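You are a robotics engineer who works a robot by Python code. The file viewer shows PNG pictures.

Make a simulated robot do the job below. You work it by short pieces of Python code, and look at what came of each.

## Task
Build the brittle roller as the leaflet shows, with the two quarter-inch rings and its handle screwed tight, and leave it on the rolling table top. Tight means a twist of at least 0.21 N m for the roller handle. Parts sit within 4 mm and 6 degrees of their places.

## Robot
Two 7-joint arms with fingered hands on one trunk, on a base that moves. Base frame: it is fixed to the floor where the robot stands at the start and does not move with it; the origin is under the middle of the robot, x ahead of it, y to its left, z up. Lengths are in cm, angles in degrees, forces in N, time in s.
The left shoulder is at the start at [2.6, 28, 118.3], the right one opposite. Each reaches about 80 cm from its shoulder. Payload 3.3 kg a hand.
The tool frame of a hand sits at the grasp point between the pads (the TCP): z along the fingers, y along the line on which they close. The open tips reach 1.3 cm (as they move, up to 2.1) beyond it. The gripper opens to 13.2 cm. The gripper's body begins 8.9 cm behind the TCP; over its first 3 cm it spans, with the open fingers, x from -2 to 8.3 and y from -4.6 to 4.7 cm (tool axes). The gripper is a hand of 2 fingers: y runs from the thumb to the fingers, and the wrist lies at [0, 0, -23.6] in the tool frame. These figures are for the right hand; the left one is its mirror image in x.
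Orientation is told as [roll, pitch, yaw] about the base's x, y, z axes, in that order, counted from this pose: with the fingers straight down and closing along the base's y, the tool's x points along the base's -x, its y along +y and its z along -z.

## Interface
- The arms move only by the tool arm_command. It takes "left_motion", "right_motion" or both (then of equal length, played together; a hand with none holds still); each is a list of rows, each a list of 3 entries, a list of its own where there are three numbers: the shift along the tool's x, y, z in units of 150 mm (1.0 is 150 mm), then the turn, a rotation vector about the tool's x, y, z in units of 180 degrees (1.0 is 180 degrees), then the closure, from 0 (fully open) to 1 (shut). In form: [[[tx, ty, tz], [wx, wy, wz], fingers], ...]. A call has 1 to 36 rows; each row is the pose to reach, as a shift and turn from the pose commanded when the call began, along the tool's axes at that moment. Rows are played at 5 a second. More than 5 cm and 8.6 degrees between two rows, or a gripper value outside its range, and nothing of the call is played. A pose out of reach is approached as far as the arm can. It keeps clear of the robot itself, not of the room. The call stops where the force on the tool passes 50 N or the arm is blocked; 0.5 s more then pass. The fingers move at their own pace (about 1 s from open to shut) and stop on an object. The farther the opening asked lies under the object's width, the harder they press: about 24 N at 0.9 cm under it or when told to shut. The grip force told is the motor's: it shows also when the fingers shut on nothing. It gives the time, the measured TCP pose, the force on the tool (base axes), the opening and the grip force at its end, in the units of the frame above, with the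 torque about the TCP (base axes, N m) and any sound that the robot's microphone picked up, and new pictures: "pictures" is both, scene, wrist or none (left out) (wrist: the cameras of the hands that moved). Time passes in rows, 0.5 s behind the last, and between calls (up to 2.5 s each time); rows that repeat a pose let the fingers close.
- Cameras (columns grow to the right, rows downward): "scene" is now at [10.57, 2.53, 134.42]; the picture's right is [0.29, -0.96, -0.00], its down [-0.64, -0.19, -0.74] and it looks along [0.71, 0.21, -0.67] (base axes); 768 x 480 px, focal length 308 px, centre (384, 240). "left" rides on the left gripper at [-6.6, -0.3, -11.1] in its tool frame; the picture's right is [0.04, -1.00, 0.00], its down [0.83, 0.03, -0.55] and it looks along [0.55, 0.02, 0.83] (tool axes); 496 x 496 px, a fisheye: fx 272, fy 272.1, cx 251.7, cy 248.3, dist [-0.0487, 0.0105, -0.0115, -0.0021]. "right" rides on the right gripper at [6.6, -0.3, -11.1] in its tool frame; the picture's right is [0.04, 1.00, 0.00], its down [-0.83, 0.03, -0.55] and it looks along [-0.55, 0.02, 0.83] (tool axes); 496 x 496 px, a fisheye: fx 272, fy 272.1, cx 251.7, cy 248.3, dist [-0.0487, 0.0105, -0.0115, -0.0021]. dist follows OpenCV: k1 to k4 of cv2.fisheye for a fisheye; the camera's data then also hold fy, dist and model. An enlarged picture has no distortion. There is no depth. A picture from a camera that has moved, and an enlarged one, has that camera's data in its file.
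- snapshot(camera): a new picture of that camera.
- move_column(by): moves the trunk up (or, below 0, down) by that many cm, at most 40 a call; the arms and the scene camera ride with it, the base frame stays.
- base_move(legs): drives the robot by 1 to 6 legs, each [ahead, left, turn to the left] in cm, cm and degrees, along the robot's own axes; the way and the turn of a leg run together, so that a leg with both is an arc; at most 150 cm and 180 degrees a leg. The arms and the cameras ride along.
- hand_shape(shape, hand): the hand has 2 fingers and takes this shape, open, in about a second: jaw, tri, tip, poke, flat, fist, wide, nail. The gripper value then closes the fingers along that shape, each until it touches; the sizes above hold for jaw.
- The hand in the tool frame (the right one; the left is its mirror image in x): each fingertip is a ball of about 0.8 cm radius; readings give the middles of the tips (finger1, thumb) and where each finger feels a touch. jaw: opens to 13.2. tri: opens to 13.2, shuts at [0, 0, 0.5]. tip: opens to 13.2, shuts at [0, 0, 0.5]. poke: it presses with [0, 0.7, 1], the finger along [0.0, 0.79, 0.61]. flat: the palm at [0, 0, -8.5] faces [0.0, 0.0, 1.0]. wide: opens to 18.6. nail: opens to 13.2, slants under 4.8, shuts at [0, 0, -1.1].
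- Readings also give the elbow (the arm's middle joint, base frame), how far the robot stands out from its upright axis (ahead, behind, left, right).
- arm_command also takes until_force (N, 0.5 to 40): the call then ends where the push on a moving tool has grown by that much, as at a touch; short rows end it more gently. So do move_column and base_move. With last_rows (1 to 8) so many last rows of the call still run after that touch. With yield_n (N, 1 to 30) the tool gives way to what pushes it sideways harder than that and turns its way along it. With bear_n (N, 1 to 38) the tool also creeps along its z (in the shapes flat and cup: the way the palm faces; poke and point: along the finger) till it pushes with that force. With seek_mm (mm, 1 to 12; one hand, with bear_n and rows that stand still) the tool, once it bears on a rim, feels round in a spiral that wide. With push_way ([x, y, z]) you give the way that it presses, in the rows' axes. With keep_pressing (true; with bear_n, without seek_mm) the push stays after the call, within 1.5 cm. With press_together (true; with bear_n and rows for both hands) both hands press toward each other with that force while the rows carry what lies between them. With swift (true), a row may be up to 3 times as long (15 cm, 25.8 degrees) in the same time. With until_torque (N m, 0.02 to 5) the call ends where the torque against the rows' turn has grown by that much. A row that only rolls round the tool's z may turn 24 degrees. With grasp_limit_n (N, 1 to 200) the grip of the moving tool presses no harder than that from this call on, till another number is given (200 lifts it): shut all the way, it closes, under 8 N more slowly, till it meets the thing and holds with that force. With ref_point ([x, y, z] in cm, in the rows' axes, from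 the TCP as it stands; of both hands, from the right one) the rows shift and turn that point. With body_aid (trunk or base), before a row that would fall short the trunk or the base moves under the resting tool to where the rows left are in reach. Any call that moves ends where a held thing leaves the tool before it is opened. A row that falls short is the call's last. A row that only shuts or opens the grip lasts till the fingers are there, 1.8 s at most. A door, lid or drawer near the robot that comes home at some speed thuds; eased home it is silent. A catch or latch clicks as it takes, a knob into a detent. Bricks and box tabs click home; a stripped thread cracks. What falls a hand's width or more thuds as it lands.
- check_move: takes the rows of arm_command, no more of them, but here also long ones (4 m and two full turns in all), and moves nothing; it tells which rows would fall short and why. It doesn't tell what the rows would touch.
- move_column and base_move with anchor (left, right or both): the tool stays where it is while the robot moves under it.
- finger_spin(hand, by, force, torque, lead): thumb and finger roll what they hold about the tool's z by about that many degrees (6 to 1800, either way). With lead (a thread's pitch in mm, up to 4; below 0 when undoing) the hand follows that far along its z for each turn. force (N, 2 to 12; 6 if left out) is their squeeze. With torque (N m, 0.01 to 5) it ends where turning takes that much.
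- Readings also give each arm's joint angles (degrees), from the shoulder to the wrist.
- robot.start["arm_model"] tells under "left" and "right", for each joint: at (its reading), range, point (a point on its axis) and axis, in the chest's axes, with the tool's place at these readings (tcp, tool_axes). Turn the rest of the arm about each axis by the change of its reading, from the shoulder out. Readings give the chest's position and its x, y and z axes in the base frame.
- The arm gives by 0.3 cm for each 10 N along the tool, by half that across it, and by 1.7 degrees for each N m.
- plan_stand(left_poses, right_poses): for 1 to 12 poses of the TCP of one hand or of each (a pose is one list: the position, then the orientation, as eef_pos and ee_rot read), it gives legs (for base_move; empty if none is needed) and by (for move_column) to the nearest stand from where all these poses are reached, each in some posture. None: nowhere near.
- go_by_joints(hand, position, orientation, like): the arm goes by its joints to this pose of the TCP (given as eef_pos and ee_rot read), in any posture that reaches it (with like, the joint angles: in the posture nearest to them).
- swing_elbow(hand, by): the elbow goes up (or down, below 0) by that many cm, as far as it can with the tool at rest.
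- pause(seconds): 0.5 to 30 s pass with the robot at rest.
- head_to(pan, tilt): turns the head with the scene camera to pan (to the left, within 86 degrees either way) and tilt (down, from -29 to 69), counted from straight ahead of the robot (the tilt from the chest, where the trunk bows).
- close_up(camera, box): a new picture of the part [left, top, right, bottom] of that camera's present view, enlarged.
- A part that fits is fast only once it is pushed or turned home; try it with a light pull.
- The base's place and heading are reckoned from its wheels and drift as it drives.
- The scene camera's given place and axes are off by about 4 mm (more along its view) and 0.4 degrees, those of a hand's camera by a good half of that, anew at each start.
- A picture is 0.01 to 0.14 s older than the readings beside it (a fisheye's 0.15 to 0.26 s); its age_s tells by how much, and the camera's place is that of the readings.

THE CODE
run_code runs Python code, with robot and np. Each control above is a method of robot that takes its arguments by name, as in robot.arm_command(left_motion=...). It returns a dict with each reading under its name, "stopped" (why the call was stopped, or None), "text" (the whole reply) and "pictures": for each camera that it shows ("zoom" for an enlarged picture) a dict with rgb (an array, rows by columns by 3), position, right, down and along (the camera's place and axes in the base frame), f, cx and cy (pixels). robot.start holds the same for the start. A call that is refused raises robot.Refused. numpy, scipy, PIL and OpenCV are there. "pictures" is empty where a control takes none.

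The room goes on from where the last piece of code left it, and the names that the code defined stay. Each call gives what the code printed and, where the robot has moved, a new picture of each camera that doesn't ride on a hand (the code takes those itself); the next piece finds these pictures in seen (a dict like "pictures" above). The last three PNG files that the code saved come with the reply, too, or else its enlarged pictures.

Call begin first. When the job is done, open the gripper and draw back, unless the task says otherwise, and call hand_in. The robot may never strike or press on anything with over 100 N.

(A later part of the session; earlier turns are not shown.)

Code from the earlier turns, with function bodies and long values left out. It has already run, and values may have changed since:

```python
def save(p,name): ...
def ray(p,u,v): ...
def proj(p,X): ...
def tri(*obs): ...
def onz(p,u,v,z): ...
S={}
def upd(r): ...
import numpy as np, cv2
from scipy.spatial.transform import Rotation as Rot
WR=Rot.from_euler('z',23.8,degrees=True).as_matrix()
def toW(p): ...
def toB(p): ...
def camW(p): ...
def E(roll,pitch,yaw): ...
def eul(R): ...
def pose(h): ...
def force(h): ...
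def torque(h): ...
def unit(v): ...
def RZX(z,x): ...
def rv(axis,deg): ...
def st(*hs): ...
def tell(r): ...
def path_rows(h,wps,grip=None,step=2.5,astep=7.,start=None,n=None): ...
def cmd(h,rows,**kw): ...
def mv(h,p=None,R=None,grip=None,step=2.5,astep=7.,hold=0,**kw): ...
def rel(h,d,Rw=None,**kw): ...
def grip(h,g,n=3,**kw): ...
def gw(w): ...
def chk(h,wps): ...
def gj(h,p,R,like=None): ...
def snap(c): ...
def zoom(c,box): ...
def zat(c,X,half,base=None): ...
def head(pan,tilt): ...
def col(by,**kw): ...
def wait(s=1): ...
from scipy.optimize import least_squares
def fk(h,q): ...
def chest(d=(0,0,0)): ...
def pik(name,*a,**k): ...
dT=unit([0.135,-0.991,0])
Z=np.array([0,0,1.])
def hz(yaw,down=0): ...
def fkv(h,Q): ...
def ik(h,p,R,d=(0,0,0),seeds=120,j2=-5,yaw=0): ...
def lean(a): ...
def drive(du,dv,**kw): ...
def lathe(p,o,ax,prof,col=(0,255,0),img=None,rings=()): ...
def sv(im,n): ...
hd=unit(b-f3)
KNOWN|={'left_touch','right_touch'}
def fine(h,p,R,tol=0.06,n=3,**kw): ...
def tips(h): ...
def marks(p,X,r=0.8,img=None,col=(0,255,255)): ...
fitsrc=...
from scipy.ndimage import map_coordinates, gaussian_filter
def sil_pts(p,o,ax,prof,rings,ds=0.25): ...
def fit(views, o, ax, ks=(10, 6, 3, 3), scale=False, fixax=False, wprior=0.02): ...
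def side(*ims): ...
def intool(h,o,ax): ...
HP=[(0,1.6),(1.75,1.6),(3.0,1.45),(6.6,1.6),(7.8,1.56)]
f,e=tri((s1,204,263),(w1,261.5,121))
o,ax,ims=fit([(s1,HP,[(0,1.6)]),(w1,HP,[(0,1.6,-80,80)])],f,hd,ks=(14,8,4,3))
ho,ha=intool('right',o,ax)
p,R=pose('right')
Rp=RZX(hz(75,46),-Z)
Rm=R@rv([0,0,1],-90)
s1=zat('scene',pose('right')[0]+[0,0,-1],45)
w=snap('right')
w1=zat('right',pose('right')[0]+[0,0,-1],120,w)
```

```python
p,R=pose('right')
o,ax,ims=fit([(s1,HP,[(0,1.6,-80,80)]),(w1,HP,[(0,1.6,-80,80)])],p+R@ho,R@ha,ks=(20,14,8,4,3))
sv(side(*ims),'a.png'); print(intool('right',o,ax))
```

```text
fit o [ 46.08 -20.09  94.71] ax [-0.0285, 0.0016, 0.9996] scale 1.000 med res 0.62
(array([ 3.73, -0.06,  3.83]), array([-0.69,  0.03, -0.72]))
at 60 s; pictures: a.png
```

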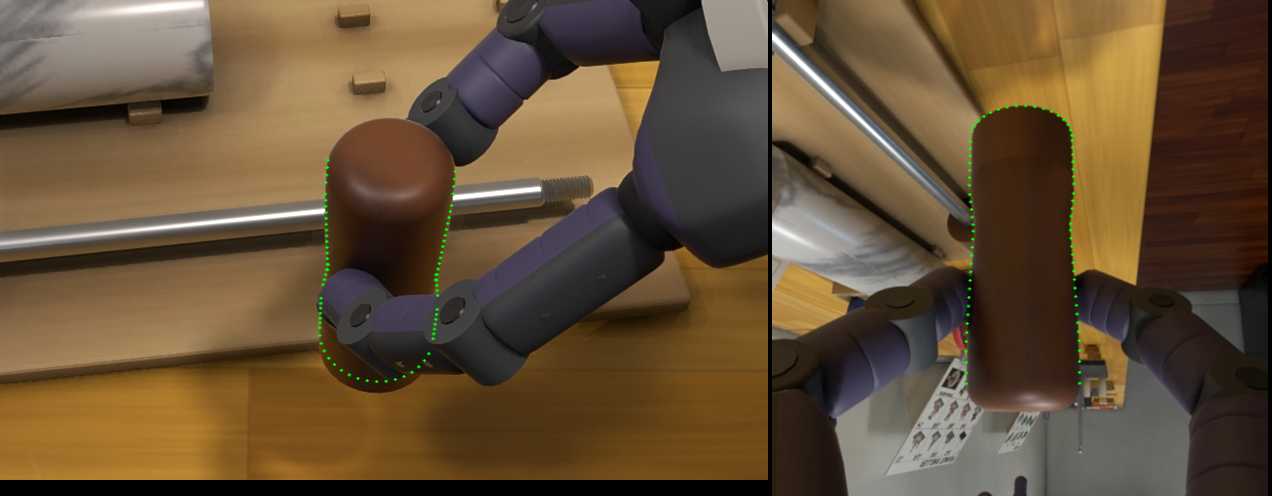

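```python
mv('right',[46,-20,94.5],Rp,step=1.5,until_force=3); st('right')
if not S['stopped']:
    mv('right',[46,-20,91.5],Rp,step=0.15,until_force=1.5)
wait(.6); st('right')
s1=zat('scene',pose('right')[0]+[0,0,-1],45); w=snap('right'); w1=zat('right',pose('right')[0]+[0,0,-1],120,w)
p,R=pose('right')
o,ax,ims=fit([(s1,HP,[(0,1.6,-80,80)]),(w1,HP,[(0,1.6,-80,80)])],p+R@ho,R@ha,ks=(20,14,8,4,3))
sv(side(*ims),'a.png')
```

```text
right p [ 46.2  -19.92  94.59] x [-0.185, -0.696, -0.693] z [0.183, 0.669, -0.721] F [-0.01 -0.76 -0.3 ] T [-0.03 -0.01 -0.03] w 2.95 gf 10.9 q [83.4, 36.3, -82.7, 122.8, -51.6, -11.2, 4.8]
STOPPED: stopped in row 10 (right hand): the force on the tool changed by as much as was asked; the commanded pose now lies on the row's line, as far along as the tool got
  > stopped in row 10 (right hand): the force on the tool changed by as much as was asked; the commanded pose now lies on the row's line, as far along as the tool got
right p [ 45.96 -20.06  93.46] x [-0.185, -0.696, -0.693] z [0.183, 0.669, -0.721] F [ 0.04  0.09 -0.4 ] T [ 0.01  0.02 -0.05] w 2.95 gf 10.8 q [81.7, 36.6, -83.2, 122.7, -50.7, -12.2, 3.1]
fit o [ 46.1  -19.92  88.16] ax [-0.0487, -0.0088, 0.9988] scale 1.000 med res 0.58
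at 66 s; pictures: scene, a.png
```

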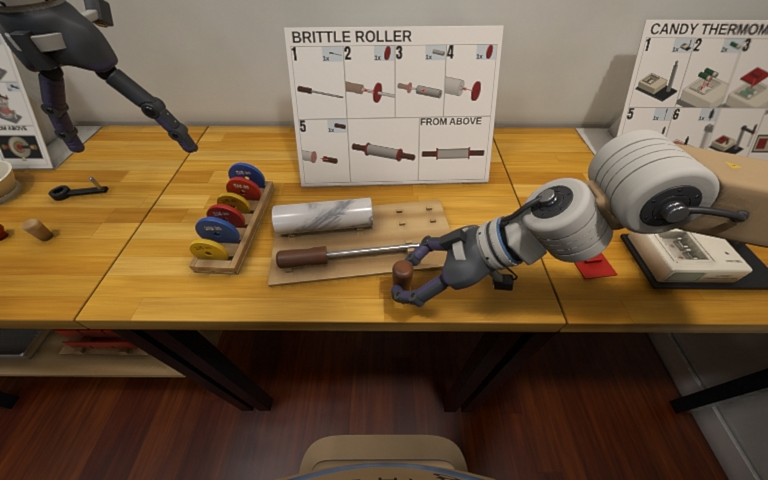

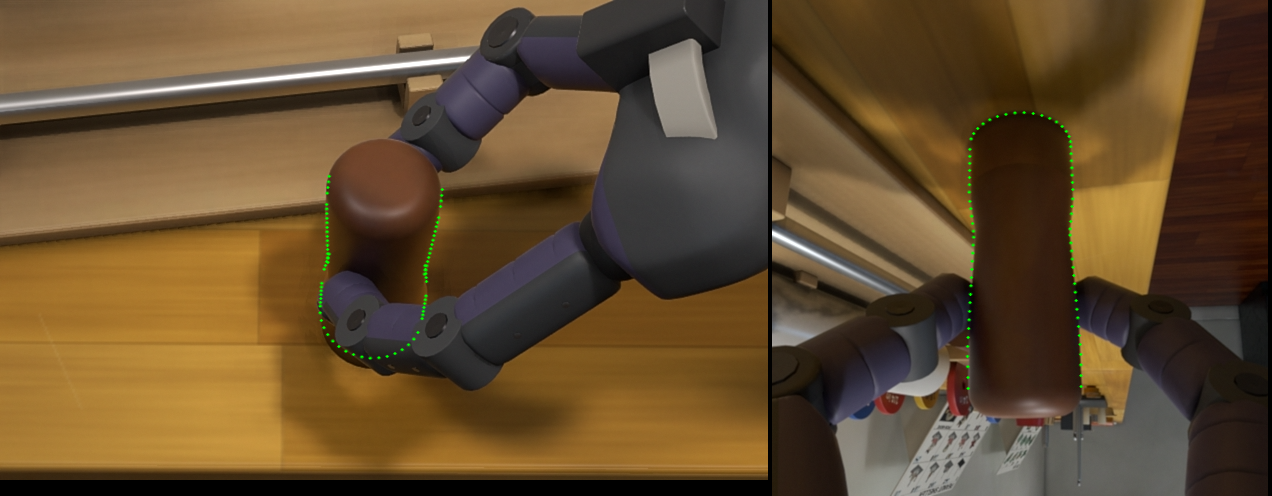

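```python
def tell(r):
    if r.get('stopped'): print('STOPPED:',r['stopped'][:110])
    for l in r['text'].split('\n'):
        k=l.split(':')[0]
        if k not in KNOWN and l.strip() and not l.startswith('stopped in row'): print('  >',l)
def mf(h): return WR.T@np.array(S[h+'_mean force'])
rel('right',[0,0,-1.2],step=0.1,until_force=3); wait(1); st('right'); print(mf('right'))
```

```text
STOPPED: stopped in row 3 (right hand): the force on the tool changed by as much as was asked; the commanded pose now l
right p [ 46.04 -19.99  93.53] x [-0.182, -0.695, -0.696] z [0.18, 0.672, -0.718] F [ 0.59 -0.15  2.5 ] T [-0.03  0.01  0.01] w 2.84 gf 11.7 q [81.5, 36.9, -83.1, 122.9, -50.7, -12.3, 3.0]
[0.54 0.22 1.9 ]
at 68 s; pictures: scene
```

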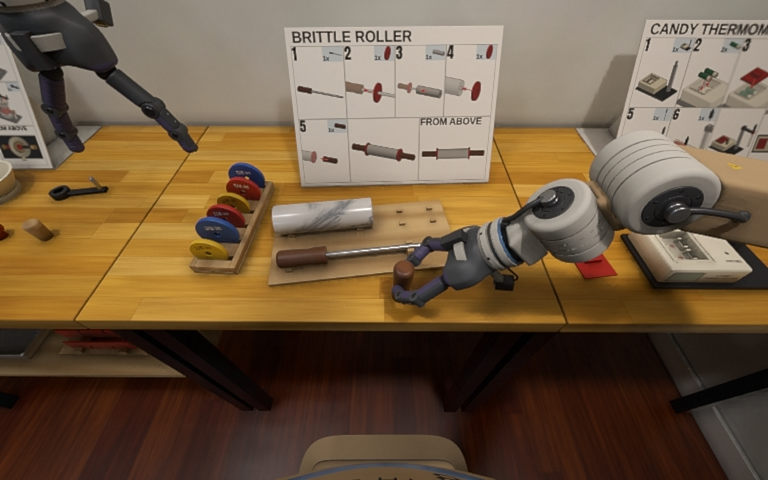

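```python
rows=[[[0,0,0],[0,0,0],gw(w)] for w in (2.4,2.8,3.1,3.4,3.7,4.2,5,6)]
cmd('right',rows); st('right')
p,R=pose('right'); mv('right',p-6*R[:,2]+[0,0,2],step=1.2)
sv(side(zat('scene',[46,-20,92],45)['rgb'],snap('right')['rgb']),'a.png')
```

```text
right p [ 46.03 -19.98  93.49] x [-0.184, -0.695, -0.695] z [0.183, 0.67, -0.719] F [-0.28 -0.64 -1.2 ] T [ 0.    0.01 -0.01] w 5.94 gf 0.1 q [81.5, 36.9, -83.2, 122.9, -50.7, -12.3, 3.0]
at 72 s; pictures: scene, a.png
```

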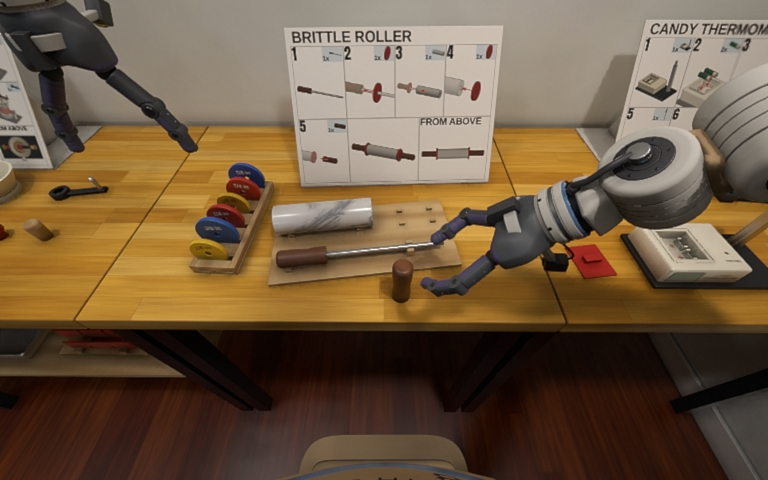

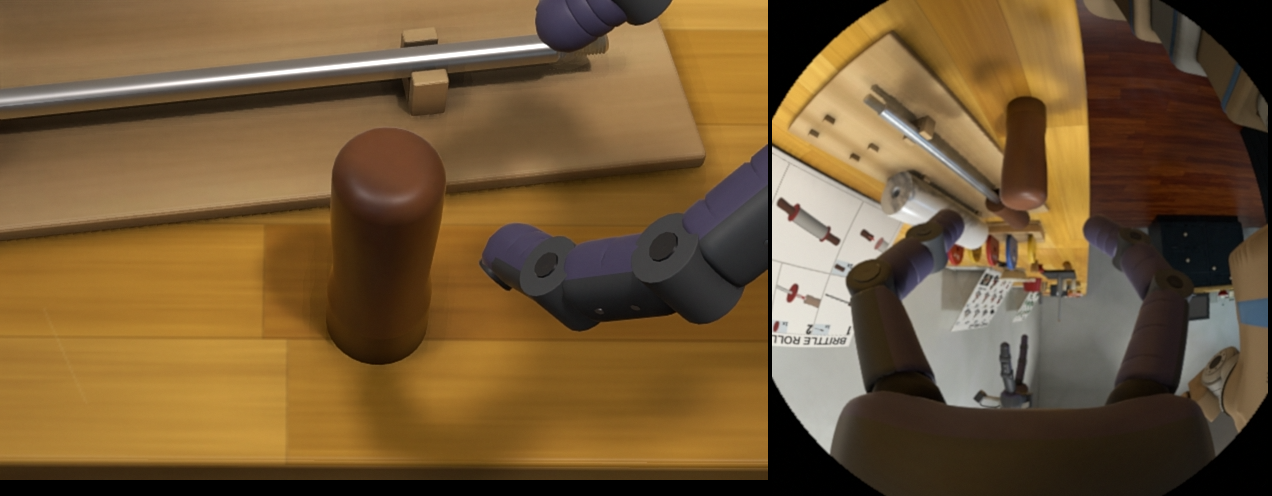

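```python
CAL=[]
def grabcal(h,boxes=([130,20,370,260],[150,200,350,400])):
    wait(0.6); p,R=pose(h)
    for b in boxes:
        z=zoom(h,b); CAL.append(dict(cam=h,pic=z,p=p,R=R,grp=round(S['time_s'],1)))
mv('right',[50,-32,106],grip=0)
seq=[([57,-30,103],RZX(-Z,[0,-1,0])),([56,-29,102],RZX(-Z,[-1,0,0])),([56,-30,103],RZX(hz(90,75),[0,1,0]))]
for p,R in seq: pik('','right',p,R)
chk('right',seq)
```

```text
none
 
    m 0 [ 122.   -5. -121.   59.  -79.   43.   59.] elbow [ 38. -41. 132.]
 
    m 10 [ 119.   14. -108.   71.  -74.   37.  151.] elbow [ 38. -50. 131.]
every row is in reach
right fingertips at the last pose, as now bent (base frame): [[79.9, -11.0, 102.4], [66.3, -17.0, 102.4]]
at 74 s; pictures: scene
```

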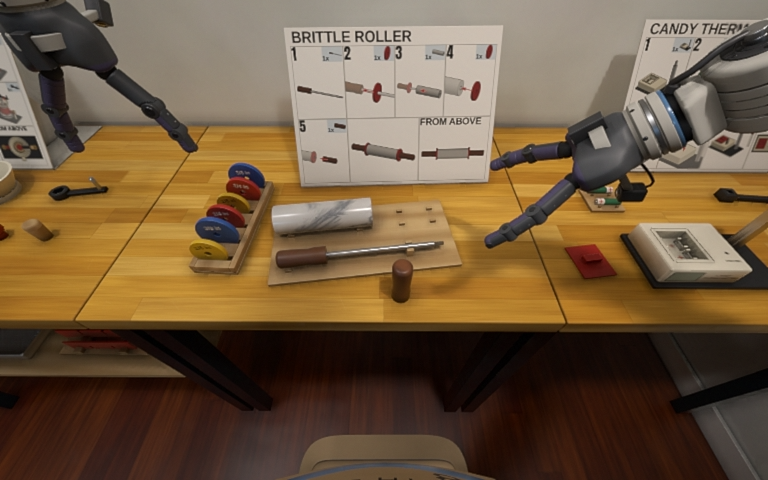

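```python
seq=[([57,-31,102],RZX(hz(80,75),[0,-1,0])),([58,-32,99],RZX(hz(20,70),[-1,0,0])),([60,-30,100],RZX(hz(0,45),[-1,0,0])),([56,-31,102],RZX(hz(90,75),[0,1,0])),([60,-31,102],RZX(hz(10,50),[1,0,0.5])),([62,-28,101],RZX(hz(10,15),[0,0,1]))]
for p,R in seq:
    mv('right',p,R,astep=8,until_force=8); st('right')
    if S['stopped']: break
    grabcal('right')
sv(np.concatenate([side(*[cv2.resize(c['pic']['rgb'],(248,248)) for c in CAL[i::2]]) for i in(0,1)],0),'a.png')
```

```text
right p [ 56.88 -31.07 101.86] x [0.01, -0.966, -0.257] z [0.046, 0.257, -0.965] F [-0.27  0.88 -0.1 ] T [ 0.01  0.03 -0.03] w 13.17 gf 0.1 q [118.7, 18.2, -107.8, 77.4, -71.0, 31.9, -26.5]
right p [ 58.24 -31.84  99.06] x [-0.948, 0.04, -0.316] z [0.318, 0.117, -0.941] F [-0.54  0.02 -0.1 ] T [0.   0.   0.02] w 13.17 gf 0.0 q [116.2, 21.3, -104.2, 96.6, -70.8, 5.5, 77.7]
right p [ 59.95 -30.12 100.01] x [-0.705, -0.002, -0.71] z [0.71, -0.006, -0.705] F [-0.13  0.93 -0.3 ] T [ 0.02  0.01 -0.01] w 13.17 gf 0.1 q [120.5, 9.8, -113.9, 113.7, -72.0, -25.4, 103.1]
right p [ 55.98 -30.97 102.06] x [0.008, 0.966, 0.259] z [-0.001, 0.259, -0.966] F [-0.16 -0.37  0.  ] T [-0.02  0.02  0.01] w 13.17 gf 0.0 q [117.8, 17.7, -106.1, 75.6, -74.6, 33.8, 152.2]
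  > right hand out of reach, approached as far as the arm can: row 4 (row 4: joint 5, 7 at its end (1 is at the shoulder); short by 0.2 cm and 8.0 degrees)
right p [ 57.   -30.92 102.03] x [0.321, 0.873, 0.367] z [0.164, 0.33, -0.93] F [-0.23  0.21 -0.1 ] T [-0.01  0.01  0.04] w 13.17 gf 0.0 q [105.1, 26.8, -81.2, 86.0, -83.5, 11.8, 173.7]
  > right hand out of reach, approached as far as the arm can: row 1 (row 1: joint 5, 7 at its end (1 is at the shoulder); short by 0.5 cm and 7.0 degrees)
right p [ 57.26 -31.14 101.99] x [0.32, 0.87, 0.375] z [0.17, 0.336, -0.926] F [-0.1   0.26 -0.5 ] T [0.01 0.01 0.  ] w 13.17 gf 0.1 q [104.9, 27.3, -81.1, 86.4, -83.0, 11.6, 173.5]
at 91 s; pictures: scene, a.png
```

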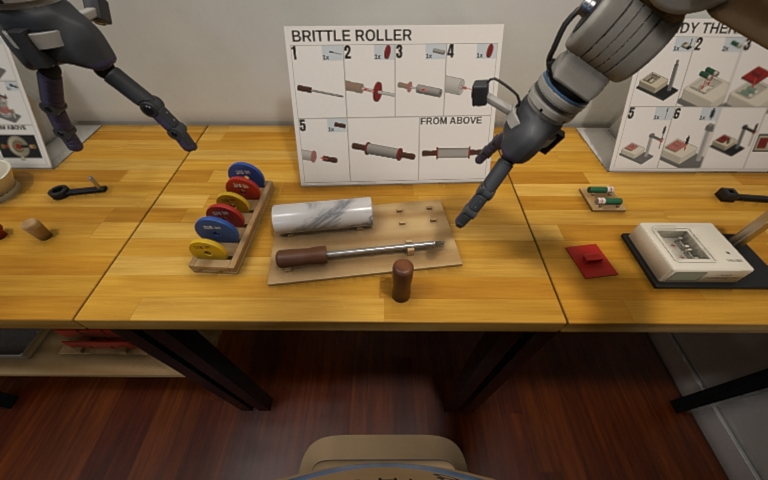

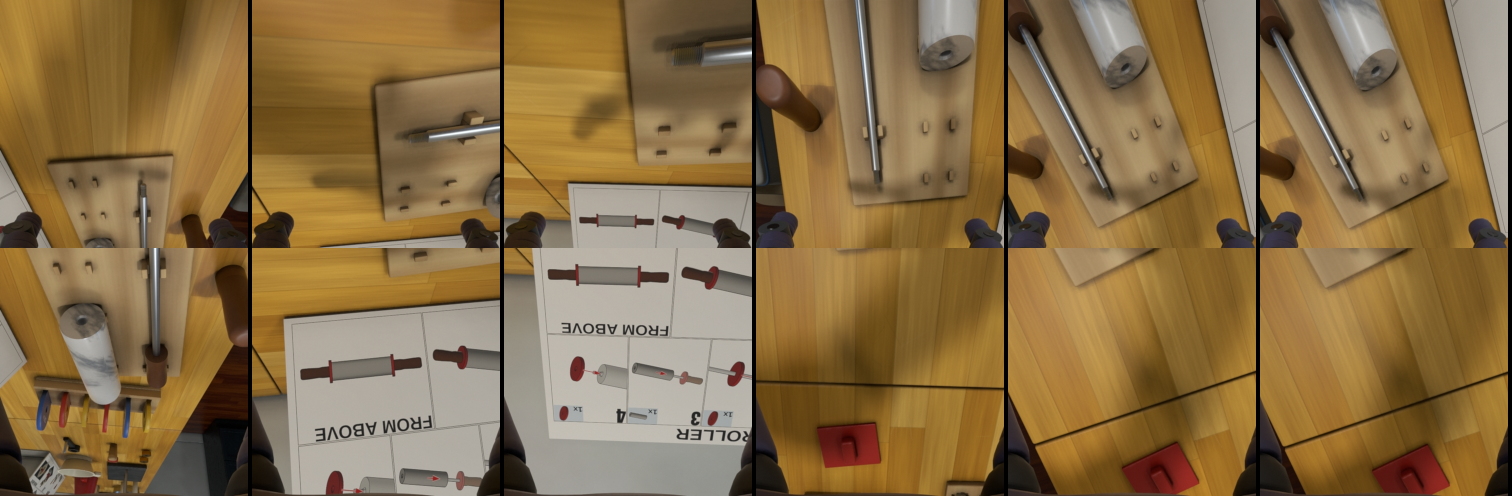

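```python
CAL=[c for c in CAL if c is CAL[3] or c is CAL[5]]
LC=np.array([78,-24,97.])
seq=[([57,-26,104],RZX(hz(50,35),[-.7,.7,-.2])),([58,-27,102],RZX(hz(30,45),[-1,0,-1])),([58,-38,103],RZX(hz(5,35),[0,-1,-0.3])),([56,-28,105],RZX(hz(0,40),[-.5,-.8,-.6])),([60,-22,101],RZX(hz(20,50),[-1,0,-1]))]
for p,R in seq:
    mv('right',p,R,astep=8,until_force=8); st('right')
    if S['stopped']: break
    wait(.5); w=snap('right'); u,v=proj(w,LC)[0]; print(u,v)
    u=np.clip(u,190,310); v=np.clip(v,130,300)
    grabcal('right',boxes=([u-100,v-100,u+100,v+100],))
sv(side(*[cv2.resize(c['pic']['rgb'],(248,248)) for c in CAL]),'a.png')
```

```text
right p [ 56.81 -25.9  103.95] x [-0.799, 0.593, -0.096] z [0.531, 0.621, -0.577] F [ 0.42 -0.29  0.2 ] T [ 0.    0.   -0.02] w 13.17 gf 0.1 q [95.4, 46.0, -84.8, 121.6, -45.1, -17.1, 104.0]
256.41893351839525 269.98039689904357
right p [ 58.2  -26.96 101.99] x [-0.752, -0.028, -0.659] z [0.61, 0.351, -0.711] F [ 0.07 -0.58  0.2 ] T [-0.03  0.03  0.01] w 13.17 gf 0.0 q [107.3, 31.3, -94.2, 119.0, -62.3, -24.4, 75.6]
218.83398567184145 246.1185062539172
right p [ 58.08 -38.22 102.77] x [-0.075, -0.97, -0.233] z [0.816, 0.075, -0.573] F [-0.31  0.03  0.1 ] T [ 0.06 -0.02  0.  ] w 13.17 gf 0.0 q [123.9, 30.9, -116.8, 134.9, -70.1, -41.9, 23.2]
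222.9074900610225 243.56508759749025
right p [ 56.01 -27.78 105.27] x [-0.452, -0.713, -0.536] z [0.766, -0.003, -0.643] F [ 0.07  0.41 -0.6 ] T [-0.01  0.02  0.02] w 13.17 gf 0.1 q [135.8, 1.0, -115.6, 123.7, -71.6, -19.2, 75.6]
228.772747002276 202.88318627000788
right p [ 59.94 -21.92 100.88] x [-0.78, -0.03, -0.625] z [0.605, 0.218, -0.766] F [-0.05 -0.85  0.3 ] T [-0.01  0.01  0.01] w 13.17 gf 0.2 q [121.6, 9.0, -112.3, 105.0, -56.2, -15.0, 90.0]
200.54995810910498 259.39521973315505
at 116 s; pictures: scene, a.png
```

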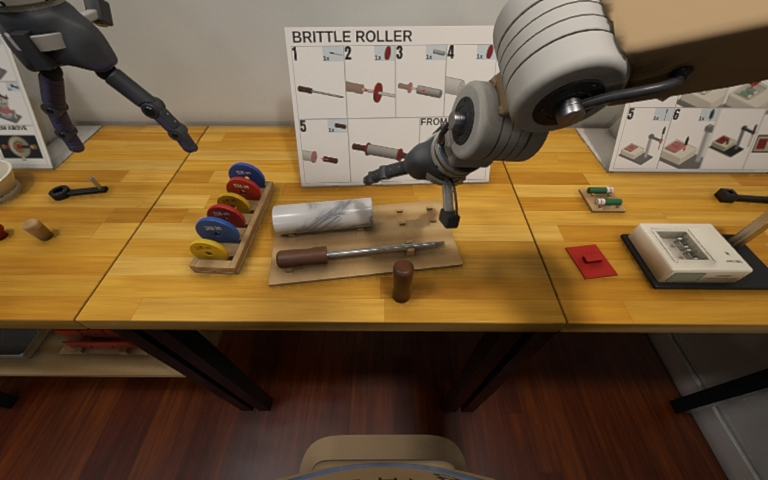

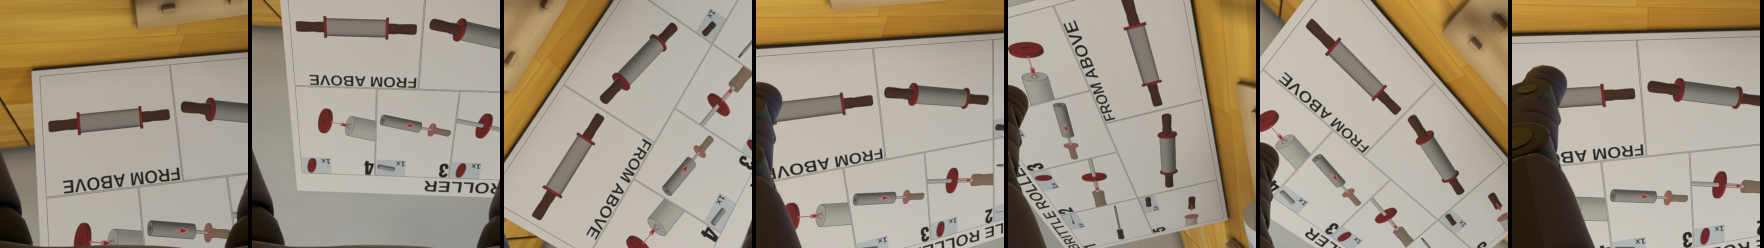

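```python
mv('right',[52,-36,112],RZX(hz(30,35),[-1,0,-1])); st('right')
for pan,tilt in[(0,35),(-25,45),(20,25)]:
    s=head(pan,tilt); z=zat('scene',[80,-16,100],85,s); CAL.append(dict(cam='scene',pic=z,base=s))
sv(side(*[cv2.resize(c['pic']['rgb'],(384,240)) for c in CAL[-3:]]),'a.png')
head(0,45)
pik('top','right',[56,-32,112],RZX(hz(45,0),Z),j2=0)
p,R=pose('right')
Rt=RZX(hz(45,5),Z)
chk('right',[(p,R@rv([0,0,1],90)),([56,-32,112],Rt)])
chk('right',[(p,R@rv([0,0,1],-90)),([56,-32,112],Rt)])
```

```text
right p [ 51.98 -36.08 112.17] x [-0.644, 0.038, -0.764] z [0.706, 0.413, -0.575] F [-0.3  -0.19  0.7 ] T [-0.   -0.03  0.04] w 13.17 gf 0.1 q [138.0, 57.0, -106.4, 142.4, -54.4, -13.6, 79.6]
top 
    m 13 [ 23.  32.   0. 131. -51. -19. 159.] elbow [ 24. -61.  96.]
    m 9 [ 46.  64. -51. 132.  -5. -17. 163.] elbow [ 24. -71. 109.]
    m 7 [ 80.  68. -96. 132.  14. -17. 165.] elbow [ 25. -71. 115.]
every row is in reach
right fingertips at the last pose, as now bent (base frame): [[81.2, -18.2, 111.9], [67.3, -12.8, 111.9]]
right hand would fall short: row 5, 6, 7, 8, 9 (row 5: joint 3, 4 at its end (1 is at the shoulder); short by 0.3 cm and 8.0 degrees; another posture of the arm reaches the last pose; with body_aid the robot looks for a place from which the rows are in reach)
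right fingertips at the last pose, as now bent (base frame): [[81.2, -18.2, 111.9], [67.3, -12.8, 111.9]]
at 124 s; pictures: scene, a.png
```

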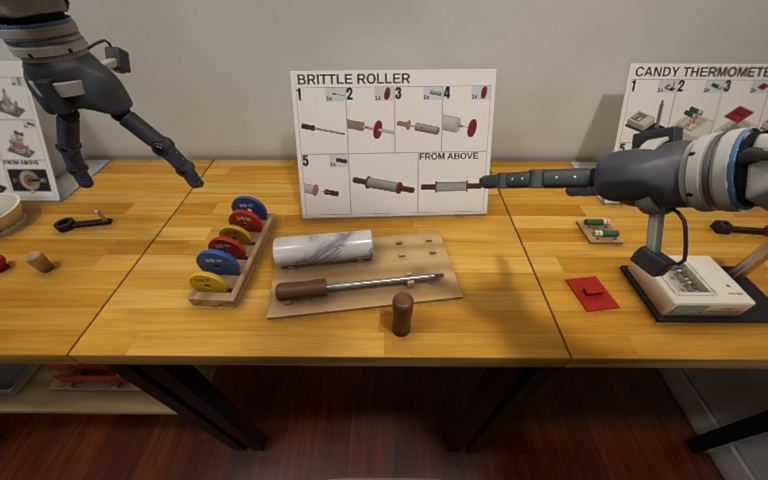

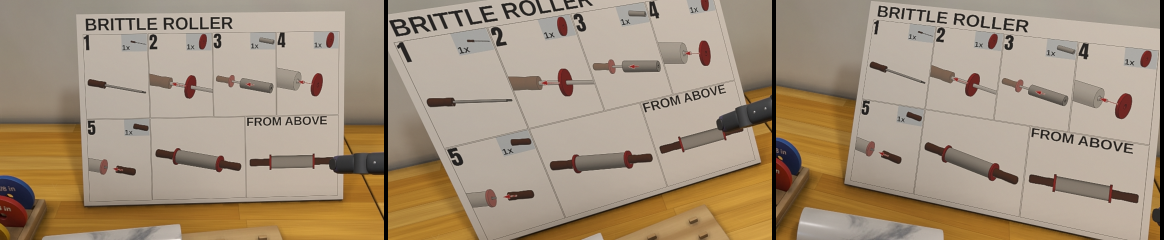

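```python
cmd('right',path_rows('right',[(p+[2,2,0],R@rv([0,0,1],90)),([56,-32,112],Rt)],astep=7.5)); st('right')
for pp,RR in [(None,None),([62,-24,105],RZX(hz(35,-3),Z))]:
    if pp is not None: mv('right',pp,RR,until_force=8); st('right')
    wait(.5); w=snap('right'); u,v=proj(w,LC+[0,6,2])[0]; print(u,v)
    u=np.clip(u,150,350); v=np.clip(v,130,300)
    grabcal('right',boxes=([u-100,v-100,u+100,v+100],))
sv(side(*[c['pic']['rgb'] for c in CAL[-2:]]),'a.png')
save(CAL[7]['pic'],'b.png'); save(CAL[4]['pic'],'c.png')
```

```text
right p [ 56.07 -31.99 112.  ] x [0.061, 0.06, 0.996] z [0.709, 0.7, -0.085] F [-0.26 -0.1  -0.1 ] T [-0.03  0.03  0.04] w 13.17 gf 0.1 q [76.4, 69.7, -82.2, 134.2, -1.2, -19.8, 172.8]
284.4009696021706 208.3060156149485
right p [ 61.99 -23.99 104.9 ] x [-0.038, -0.036, 0.999] z [0.82, 0.57, 0.052] F [-0.03  0.67  0.7 ] T [ 0.01 -0.01 -0.03] w 13.17 gf 0.1 q [54.9, 40.0, -84.4, 117.1, 31.2, -30.1, 138.7]
286.5093685444872 212.88251072589162
at 137 s; pictures: scene, a.png, b.png, c.png
```

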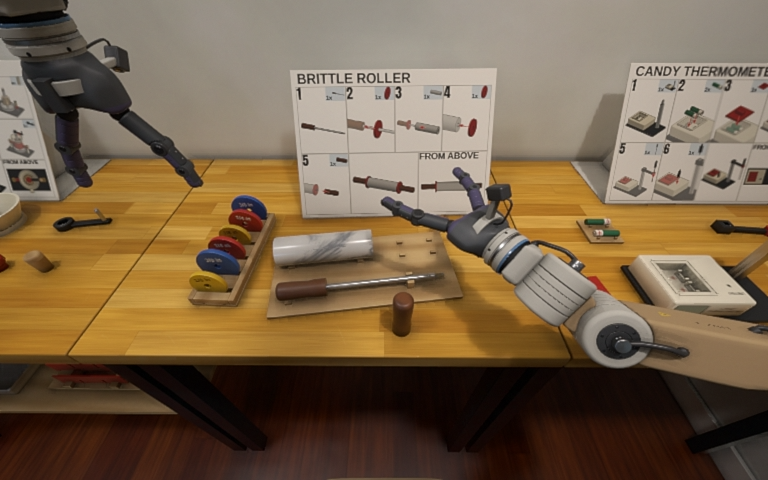

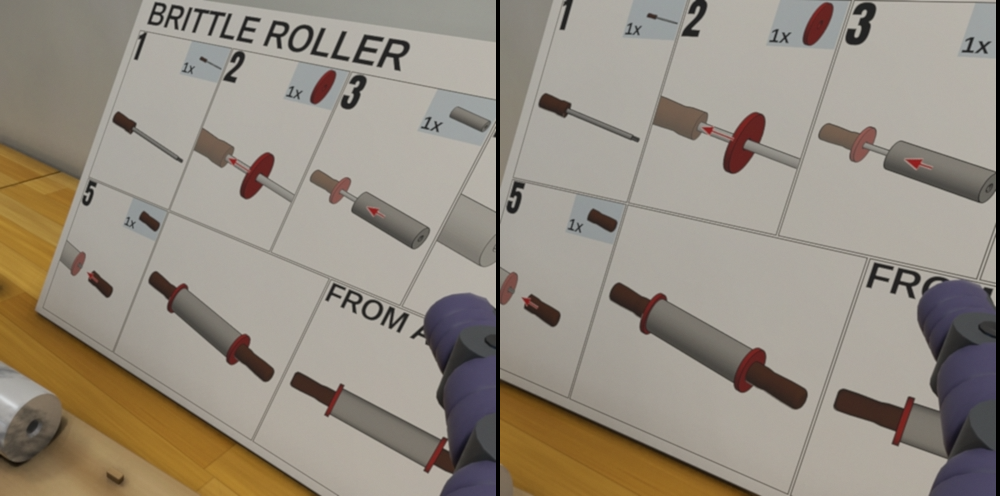

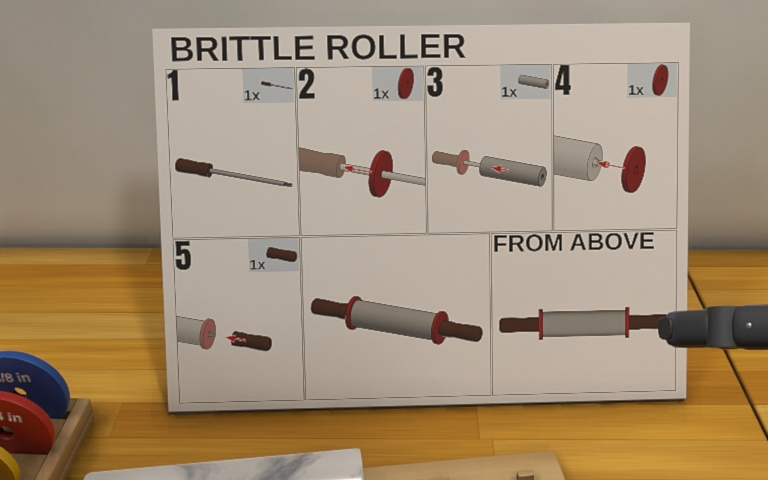

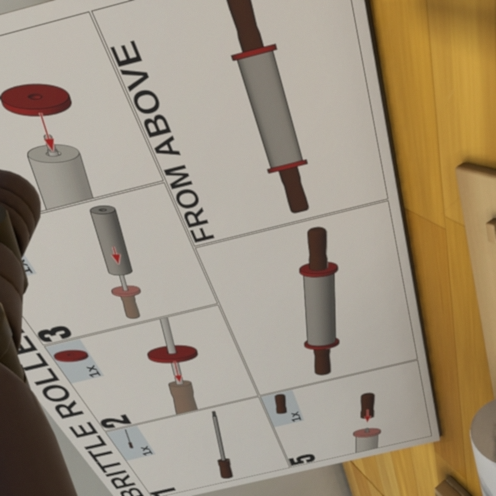

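```python
mv('right',[58,-30,114],RZX(hz(40,0),Z))
s=CAL[7]['pic']; a=CAL[4]['pic']; b=CAL[10]['pic']
P=[tri((s,491,233),(a,197,246),(b,330,279))[0],tri((s,300,237),(a,260,395),(b,170,211))[0],tri((s,492,394),(a,388,200),(b,253,440))[0],tri((s,297,68),(b,228,52),(a,109,431))[0]]
print(np.array(P))
def ortho(p,O,e1,e2,res=20,W=44,H=32):
    gx,gy=np.meshgrid((np.arange(W*res)+.5)/res,(np.arange(H*res)+.5)/res)
    uv=proj(p,(O+gx[...,None]*e1+gy[...,None]*e2).reshape(-1,3)).reshape(H*res,W*res,2).astype(np.float32)-0.5
    g=cv2.cvtColor(p['rgb'],cv2.COLOR_RGB2GRAY)
    return cv2.remap(g,uv[...,0],uv[...,1],cv2.INTER_LINEAR,borderValue=0)
e1=unit(P[0]-P[1]); e2=P[2]-P[0]; e2=unit(e2-e1*(e2@e1)); O=P[1]-12*e1-18*e2
orts=[ortho(c['pic'],O,e1,e2) for c in CAL]
ref=orts[7]
mask=np.zeros_like(ref); mask[30:600,60:760]=255
cs=cv2.goodFeaturesToTrack(cv2.GaussianBlur(ref,(0,0),2),140,0.02,22,mask=mask,blockSize=9)[:,0].astype(int)
OBS=[]
for i,(x,y) in enumerate(cs):
    T=ref[y-20:y+21,x-20:x+21]
    for j,o in enumerate(orts):
        if y-45<0 or x-45<0: continue
        Sx=o[y-45:y+46,x-45:x+46]
        if Sx.shape!=(91,91): continue
        m=cv2.matchTemplate(Sx,T,cv2.TM_CCOEFF_NORMED); _,mx,_,(a_,b_)=cv2.minMaxLoc(m)
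        if mx<0.9 or not(0<a_<50 and 0<b_<50) or Sx[b_:b_+41,a_:a_+41].min()==0: continue
        dx=0.5*(m[b_,a_-1]-m[b_,a_+1])/(m[b_,a_-1]-2*mx+m[b_,a_+1]); dy=0.5*(m[b_-1,a_]-m[b_+1,a_])/(m[b_-1,a_]-2*mx+m[b_+1,a_])
        X=O+(x+.5+a_-25+dx)/20*e1+(y+.5+b_-25+dy)/20*e2
        OBS.append((i,j,*proj(CAL[j]['pic'],X)[0]))
OBS=np.array(OBS); print(len(OBS),np.bincount(OBS[:,1].astype(int)))
sv(np.concatenate([side(*[cv2.resize(np.dstack([o]*3),(330,240)) for o in orts[i*4:i*4+4]]) for i in range(3)],0),'a.png')
```

```text
[[ 81.13 -24.61 100.23]
 [ 80.68  -9.44 100.22]
 [ 74.74 -24.81  88.87]
 [ 86.7   -9.33 111.57]]
807 [ 28  60  53  64  86  63  39 101  87  99  83  44]
at 138 s; pictures: scene, a.png
```

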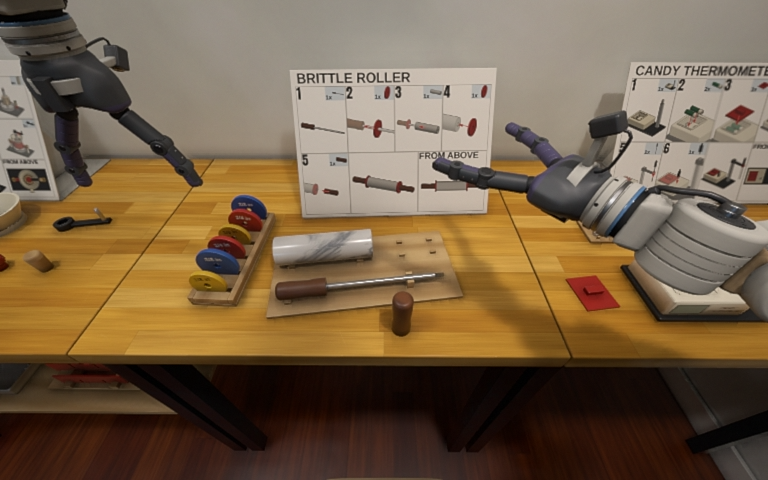

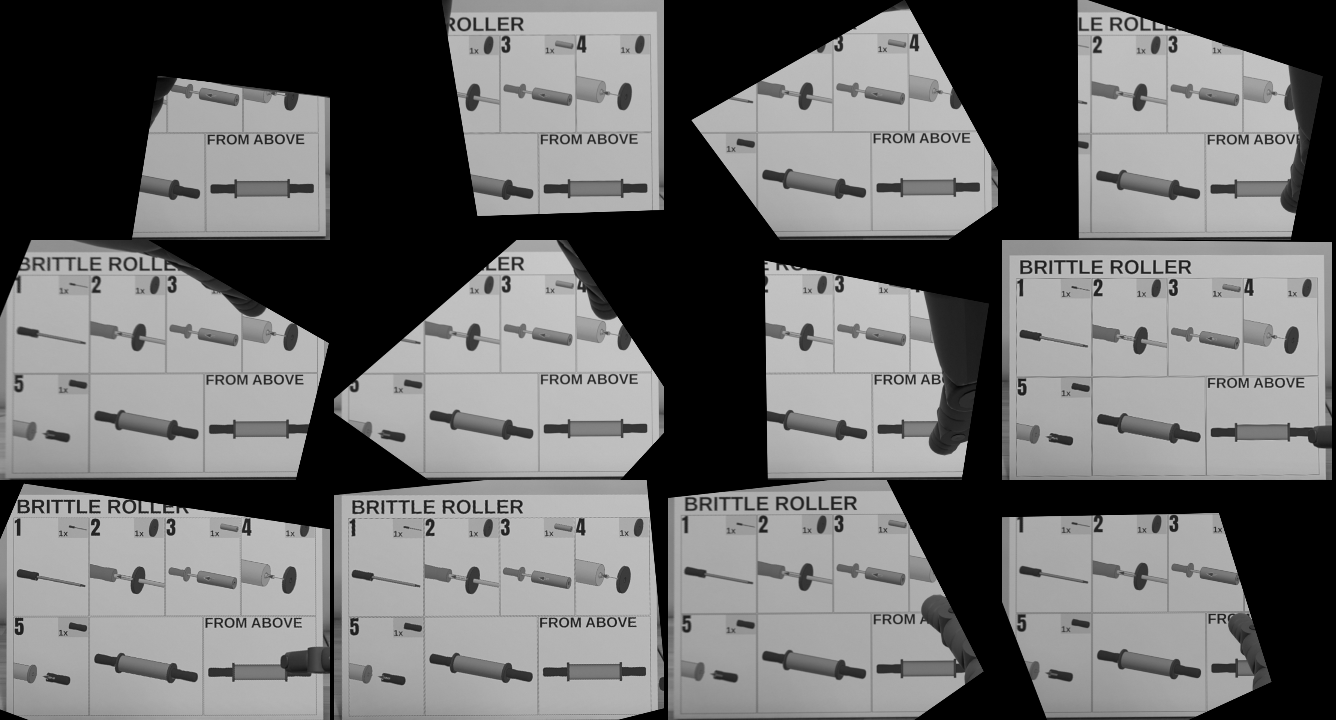

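```python
def frameof(c): 
    if c['cam']=='scene': b=c['base']; return np.stack([b['right'],b['down'],b['along']],1)
    return c['R']
def corr(p,F,x):
    q=dict(p); D=F@Rot.from_rotvec(np.radians(x[3:6])).as_matrix()@F.T
    q['position']=p['position']+F@x[:3]
    for k in('right','down','along'): q[k]=D@p[k]
    return q
n3=np.cross(e1,e2); ids=OBS[:,0].astype(int); js=OBS[:,1].astype(int)
def ba(x,pv=False):
    Op=O+x[12]*n3; nn=unit(n3+0.01*(x[13]*e1+x[14]*e2)); XY=np.zeros((len(OBS),2)); pri=[]
    for j,c in enumerate(CAL):
        y=(x[6:12] if c['cam']=='scene' else x[:6]).copy()
        if pv: y=y+x[15+6*j:21+6*j]; pri+=list(x[15+6*j:21+6*j]/np.array([.04,.04,.04,.08,.08,.08])*0.02)
        q=corr(c['pic'],frameof(c),y); m=js==j
        d=((OBS[m,2]-q['cx'])/q['f'])[:,None]*q['right']+((OBS[m,3]-q['cy'])/q['f'])[:,None]*q['down']+q['along']
        X=q['position']+d*(((Op-q['position'])@nn)/(d@nn))[:,None]; XY[m]=np.c_[(X-O)@e1,(X-O)@e2]
    mean=np.stack([np.bincount(ids,XY[:,k])/np.maximum(np.bincount(ids),1) for k in(0,1)],1)
    return np.r_[(XY-mean[ids]).ravel(),pri,0.02*x[:12]/np.array([.2,.2,.2,.25,.25,.25,.4,.4,.6,.4,.4,.4])]
print('rms before',ba(np.zeros(15)).std())
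r=least_squares(ba,np.zeros(15),loss='soft_l1',f_scale=0.03); print(r.x,r.fun.std(),np.median(np.abs(r.fun)))
r2=least_squares(ba,np.r_[r.x,np.zeros(6*len(CAL))],args=(True,),loss='soft_l1',f_scale=0.03); print(r2.x[:15],r2.fun.std(),np.median(np.abs(r2.fun)))
print(r2.x[15:].reshape(-1,6))
Cv=np.linalg.inv(r2.jac.T@r2.jac)*0.02**2; print('sd',np.sqrt(np.diag(Cv))[:15])
```

```text
rms before 0.15592636900646556
[-0.01 -0.12 -0.25 -0.14  0.06  0.03 -0.13 -0.32 -0.21  0.09  0.24  0.04 -0.27 -0.27  0.87] 0.04177431356567426 0.02110453385544364
[ 0.01 -0.04 -0.2  -0.07  0.04  0.12 -0.12 -0.26 -0.2   0.14  0.25 -0.02 -0.23 -0.47  1.05] 0.005658717098481963 0.002321565223127209
[[ 0.09  0.08 -0.01 -0.05  0.06 -0.12]
 [-0.    0.01  0.04 -0.05 -0.02  0.08]
 [ 0.03 -0.09 -0.05  0.02 -0.01  0.08]
 [-0.02 -0.06 -0.01  0.02 -0.06 -0.01]
 [-0.05 -0.02 -0.02  0.03  0.05 -0.07]
 [ 0.01  0.02  0.01 -0.02 -0.04 -0.02]
 [-0.12  0.01  0.07  0.04  0.02  0.03]
 [-0.   -0.   -0.   -0.    0.01 -0.  ]
 [ 0.   -0.    0.01  0.03  0.02  0.  ]
 [-0.    0.   -0.   -0.02 -0.02 -0.  ]
 [ 0.01  0.05 -0.   -0.02  0.02  0.05]
 [ 0.02 -0.01 -0.02  0.01 -0.01 -0.02]]
sd [0.04 0.03 0.08 0.05 0.04 0.1  0.07 0.09 0.11 0.08 0.07 0.1  0.12 0.07 0.1 ]
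at 138 s; pictures: none, as the robot has not moved
```

```python
CX={'right':r2.x[:6].copy(),'scene':r2.x[6:12].copy(),'left':np.zeros(6)}
def _F(c,b): return np.stack([b['right'],b['down'],b['along']],1) if c=='scene' else pose(c)[1]
def snap(c):
    b=camW(robot.snapshot(camera=c)['pictures'][c]); return corr(b,_F(c,b),CX[c])
def zoom(c,box):
    b=camW(robot.snapshot(camera=c)['pictures'][c]) if c=='scene' else None
    return corr(camW(robot.close_up(camera=c,box=[int(round(x)) for x in box])['pictures']['zoom']),_F(c,b),CX[c])
def head(pan,tilt): upd(robot.head_to(pan=pan,tilt=tilt)); return snap('scene')
ZT=87.8
A=np.array([47,24,ZT])
col(14); st()
c,_=chest(); print(c)
for hgt in(126,138):
    d=np.array([12.8,34,hgt])-c; print('==',hgt)
    for a in(0,15):
        pik('shaft x=+v %d'%a,'right',[53.5,-12.5,91.2],RZX(lean(a),-dT),d)
        pik('shaft x=-v %d'%a,'right',[53.5,-12.5,91.2],RZX(lean(a),dT),d)
    pik('at A camup','right',A+[0,0,14.5],RZX(hz(70),Z),d)
    pik('at A camdown','right',A+[0,0,14.5],RZX(hz(70),-Z),d)
    pik('hold','left',A+[0,0,6],RZX(hz(-65,15),-Z),d)
```

```text
left p [ 55.7   16.1  124.55] x [-1.0, 0.002, 0.003] z [-0.003, 0.0, -1.0] F [1.04 0.63 0.3 ] T [0.   0.03 0.01] w 13.18 gf 0.0 q [136.7, 14.5, -146.0, 61.8, -81.2, 57.2, -151.6]
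right p [ 57.91 -30.04 128.02] x [-0.005, -0.002, 1.0] z [0.767, 0.641, 0.005] F [-0.42  0.29 -0.3 ] T [ 0.01 -0.02 -0.02] w 13.17 gf 0.2 q [44.9, 53.7, -43.3, 132.3, -14.1, -29.6, 164.0]
[ 10.31 -17.09 132.24]
== 126
shaft x=+v 0 
    m 10 [  96.   52. -112.   74.  -74.    8.  105.] elbow [ 34. -16. 127.]
    m 4 [112.   8. 143.  84.  36.  26. 168.] elbow [ 42.   0. 134.]
    m 2 [  92.   -3.  105.   73.   76.    6. -169.] elbow [ 43.   4. 126.]
shaft x=-v 0 
    m 11 [  97.   52. -114.   75.  -73.    9.  -75.] elbow [ 34. -16. 127.]
    m 6 [103.   1. 124.  79.  58.  18.   0.] elbow [ 43.   3. 131.]
shaft x=+v 15 
    m 20 [  88.   69. -100.   95.  -64.   -6.  107.] elbow [ 27. -20. 125.]
    m 12 [112.   7. 135.  98.  46.   1. 160.] elbow [ 42.   0. 135.]
    m 1 [  27.    4.   36.  101.   -4. -114.  -40.] elbow [ 29.   2. 101.]
shaft x=-v 15 
    m 21 [  90.   69. -102.   95.  -63.   -6.  -73.] elbow [ 27. -20. 125.]
    m 7 [106.   2. 126.  96.  56.  -3. -15.] elbow [ 43.   3. 132.]
    m 1 [  26.    5.   34.  101.   -1. -114.  138.] elbow [ 29.   2. 101.]
at A camup 
    m 30 [ -1.  31.  -6. 114. -52.  16. 122.] elbow [ 16.  -9. 101.]
    m 28 [  51.   61. -101.  116.   22.   20.  142.] elbow [ 27. -18. 115.]
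at A camdown 
    m 30 [ -1.  33.  -9. 114. -49.  17. -57.] elbow [ 16. -10. 101.]
    m 28 [  54.   61. -105.  116.   24.   20.  -37.] elbow [ 27. -18. 116.]
    m 28 [ 18.  57. -54. 116.  -6.  21. -46.] elbow [ 21. -17. 110.]
hold 
    m 28 [ 39.  23. -89. 104.   9. -19. 132.] elbow [ 32.  71. 104.]
    m 16 [  9.  11. -44. 103. -26. -21. 109.] elbow [21. 65. 98.]
== 138
shaft x=+v 0 
    m 21 [  73.   45. -101.   56.  -63.    3.   95.] elbow [ 35. -13. 131.]
    m 20 [ 33.  17.  32.  56. -63. -95.  20.] elbow [ 31.  -4. 116.]
    m 18 [ 31.  13.  10.  63.  48. -97. -70.] elbow [ 31.  -1. 115.]
shaft x=-v 0 
    m 22 [  74.   45. -104.   57.  -62.    4.  -84.] elbow [ 36. -13. 131.]
    m 17 [ 31.  12.  10.  61.  51. -97. 106.] elbow [ 31.  -1. 115.]
    m 17 [ 26.  12.  21.  70.   6. -98. 143.] elbow [ 29.  -1. 114.]
shaft x=+v 15 
    m 38 [ 64.  61. -94.  80. -46. -10.  97.] elbow [ 29. -18. 131.]
    m 22 [ 38.  57. -48.  76. -62. -22.  82.] elbow [ 26. -17. 125.]
    m 14 [ 23.   9.  47.  75. -64. -88.   9.] elbow [ 27.  -1. 113.]
shaft x=-v 15 
    m 39 [ 67.  61. -99.  80. -45.  -9. -81.] elbow [ 29. -18. 131.]
    m 24 [ 40.  58. -53.  77. -60. -20. -96.] elbow [ 27. -18. 126.]
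    m 8 [ 26.   3.  28.  78.  57. -89.  87.] elbow [ 29.   3. 113.]
at A camup 
    m 49 [ 17.  45. -63.  90.  -3.  37. 123.] elbow [ 22. -13. 117.]
    m 32 [  2.  28. -18.  85. -52.  29.  97.] elbow [ 18.  -7. 112.]
at A camdown 
    m 53 [ 29.  48. -86.  90.  17.  36. -46.] elbow [ 25. -14. 119.]
    m 41 [  5.  36. -32.  88. -35.  33. -74.] elbow [ 19. -10. 114.]
hold 
    m 19 [ 26.  14. -84.  75.   9.   4. 122.] elbow [ 27.  66. 112.]
    m 7 [  5.   2. -37.  73. -29.  -0.  87.] elbow [ 19.  61. 109.]
at 140 s; pictures: scene
```

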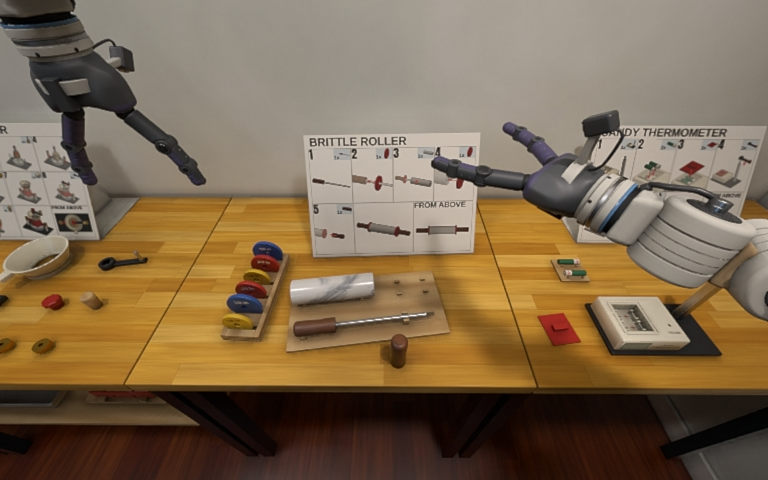

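```python
col(6)
mv('right',[54,-48,118],RZX(lean(25),-dT)); st('right')
Rl=RZX(hz(-50,15),-Z)
o=pik('l','left',[50,-8,118],Rl)
gj('left',[50,-8,118],Rl,like=[35,35,-85,115,5,-15,130]); st()
```

```text
right p [ 53.9  -48.08 118.23] x [-0.134, 0.991, -0.003] z [0.416, 0.053, -0.908] F [-0.29 -0.42  0.1 ] T [-0.03 -0.03  0.  ] w 13.17 gf 0.1 q [105.6, 53.0, -89.2, 117.9, -83.9, -6.8, 147.0]
l 
    m 11 [  9.  29. -11. 133. -51. -27. 147.] elbow [ 19.  25. 113.]
    m 11 [  89.   52. -134.  133.   32.  -26.  154.] elbow [ 31.  33. 136.]
    m 11 [ 54.  60. -85. 133.   5. -25. 152.] elbow [ 26.  34. 128.]
left p [ 49.89  -7.95 118.04] x [-0.164, 0.198, -0.966] z [0.623, -0.739, -0.257] F [ 0.37 -0.16  0.4 ] T [-0.01 -0.01  0.03] w 13.18 gf 0.1 q [35.2, 56.9, -62.1, 134.0, -5.8, -25.8, 149.1]
right p [ 53.89 -48.04 118.25] x [-0.132, 0.991, -0.002] z [0.418, 0.054, -0.907] F [ 0.03  0.31 -0.1 ] T [-0.01  0.01  0.  ] w 13.17 gf 0.0 q [104.9, 52.9, -89.2, 117.6, -83.5, -7.4, 146.9]
at 150 s; pictures: scene
```

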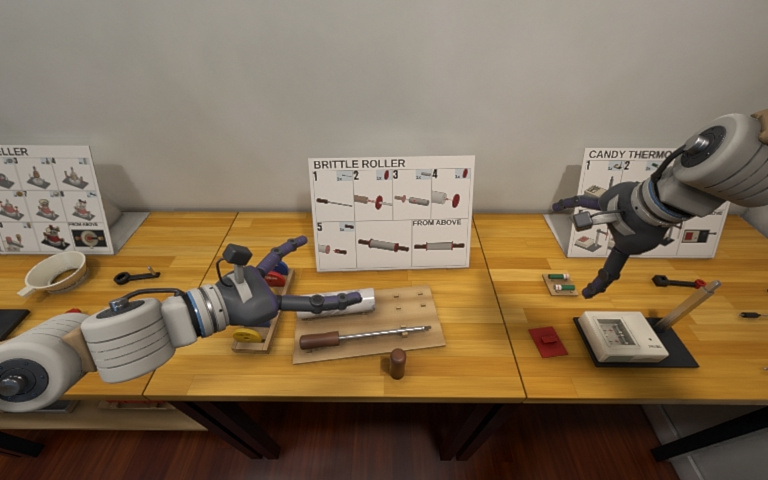

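```python
drive(1.5,51); st()
sc=head(-25,55)
za=zat('scene',[55,-6,90],85,sc); save(za,'a.png')
zr=zat('scene',[60,13,91],55,sc); save(zr,'b.png')
```

```text
base [10.55 34.86  0.  ] 24.3
left p [ 50.94  44.15 117.99] x [-0.165, 0.197, -0.966] z [0.624, -0.738, -0.257] F [-0.01  0.22  0.4 ] T [ 0.01 -0.   -0.01] w 13.18 gf 0.1 q [35.4, 56.8, -62.0, 134.0, -5.9, -25.9, 149.3]
right p [ 55.02   4.14 118.17] x [-0.139, 0.99, -0.002] z [0.416, 0.057, -0.908] F [ 0.89  0.04 -0.4 ] T [-0.04  0.01  0.01] w 13.17 gf 0.0 q [104.8, 52.9, -89.3, 117.5, -83.5, -7.4, 146.8]
at 155 s; pictures: scene, a.png, b.png
```

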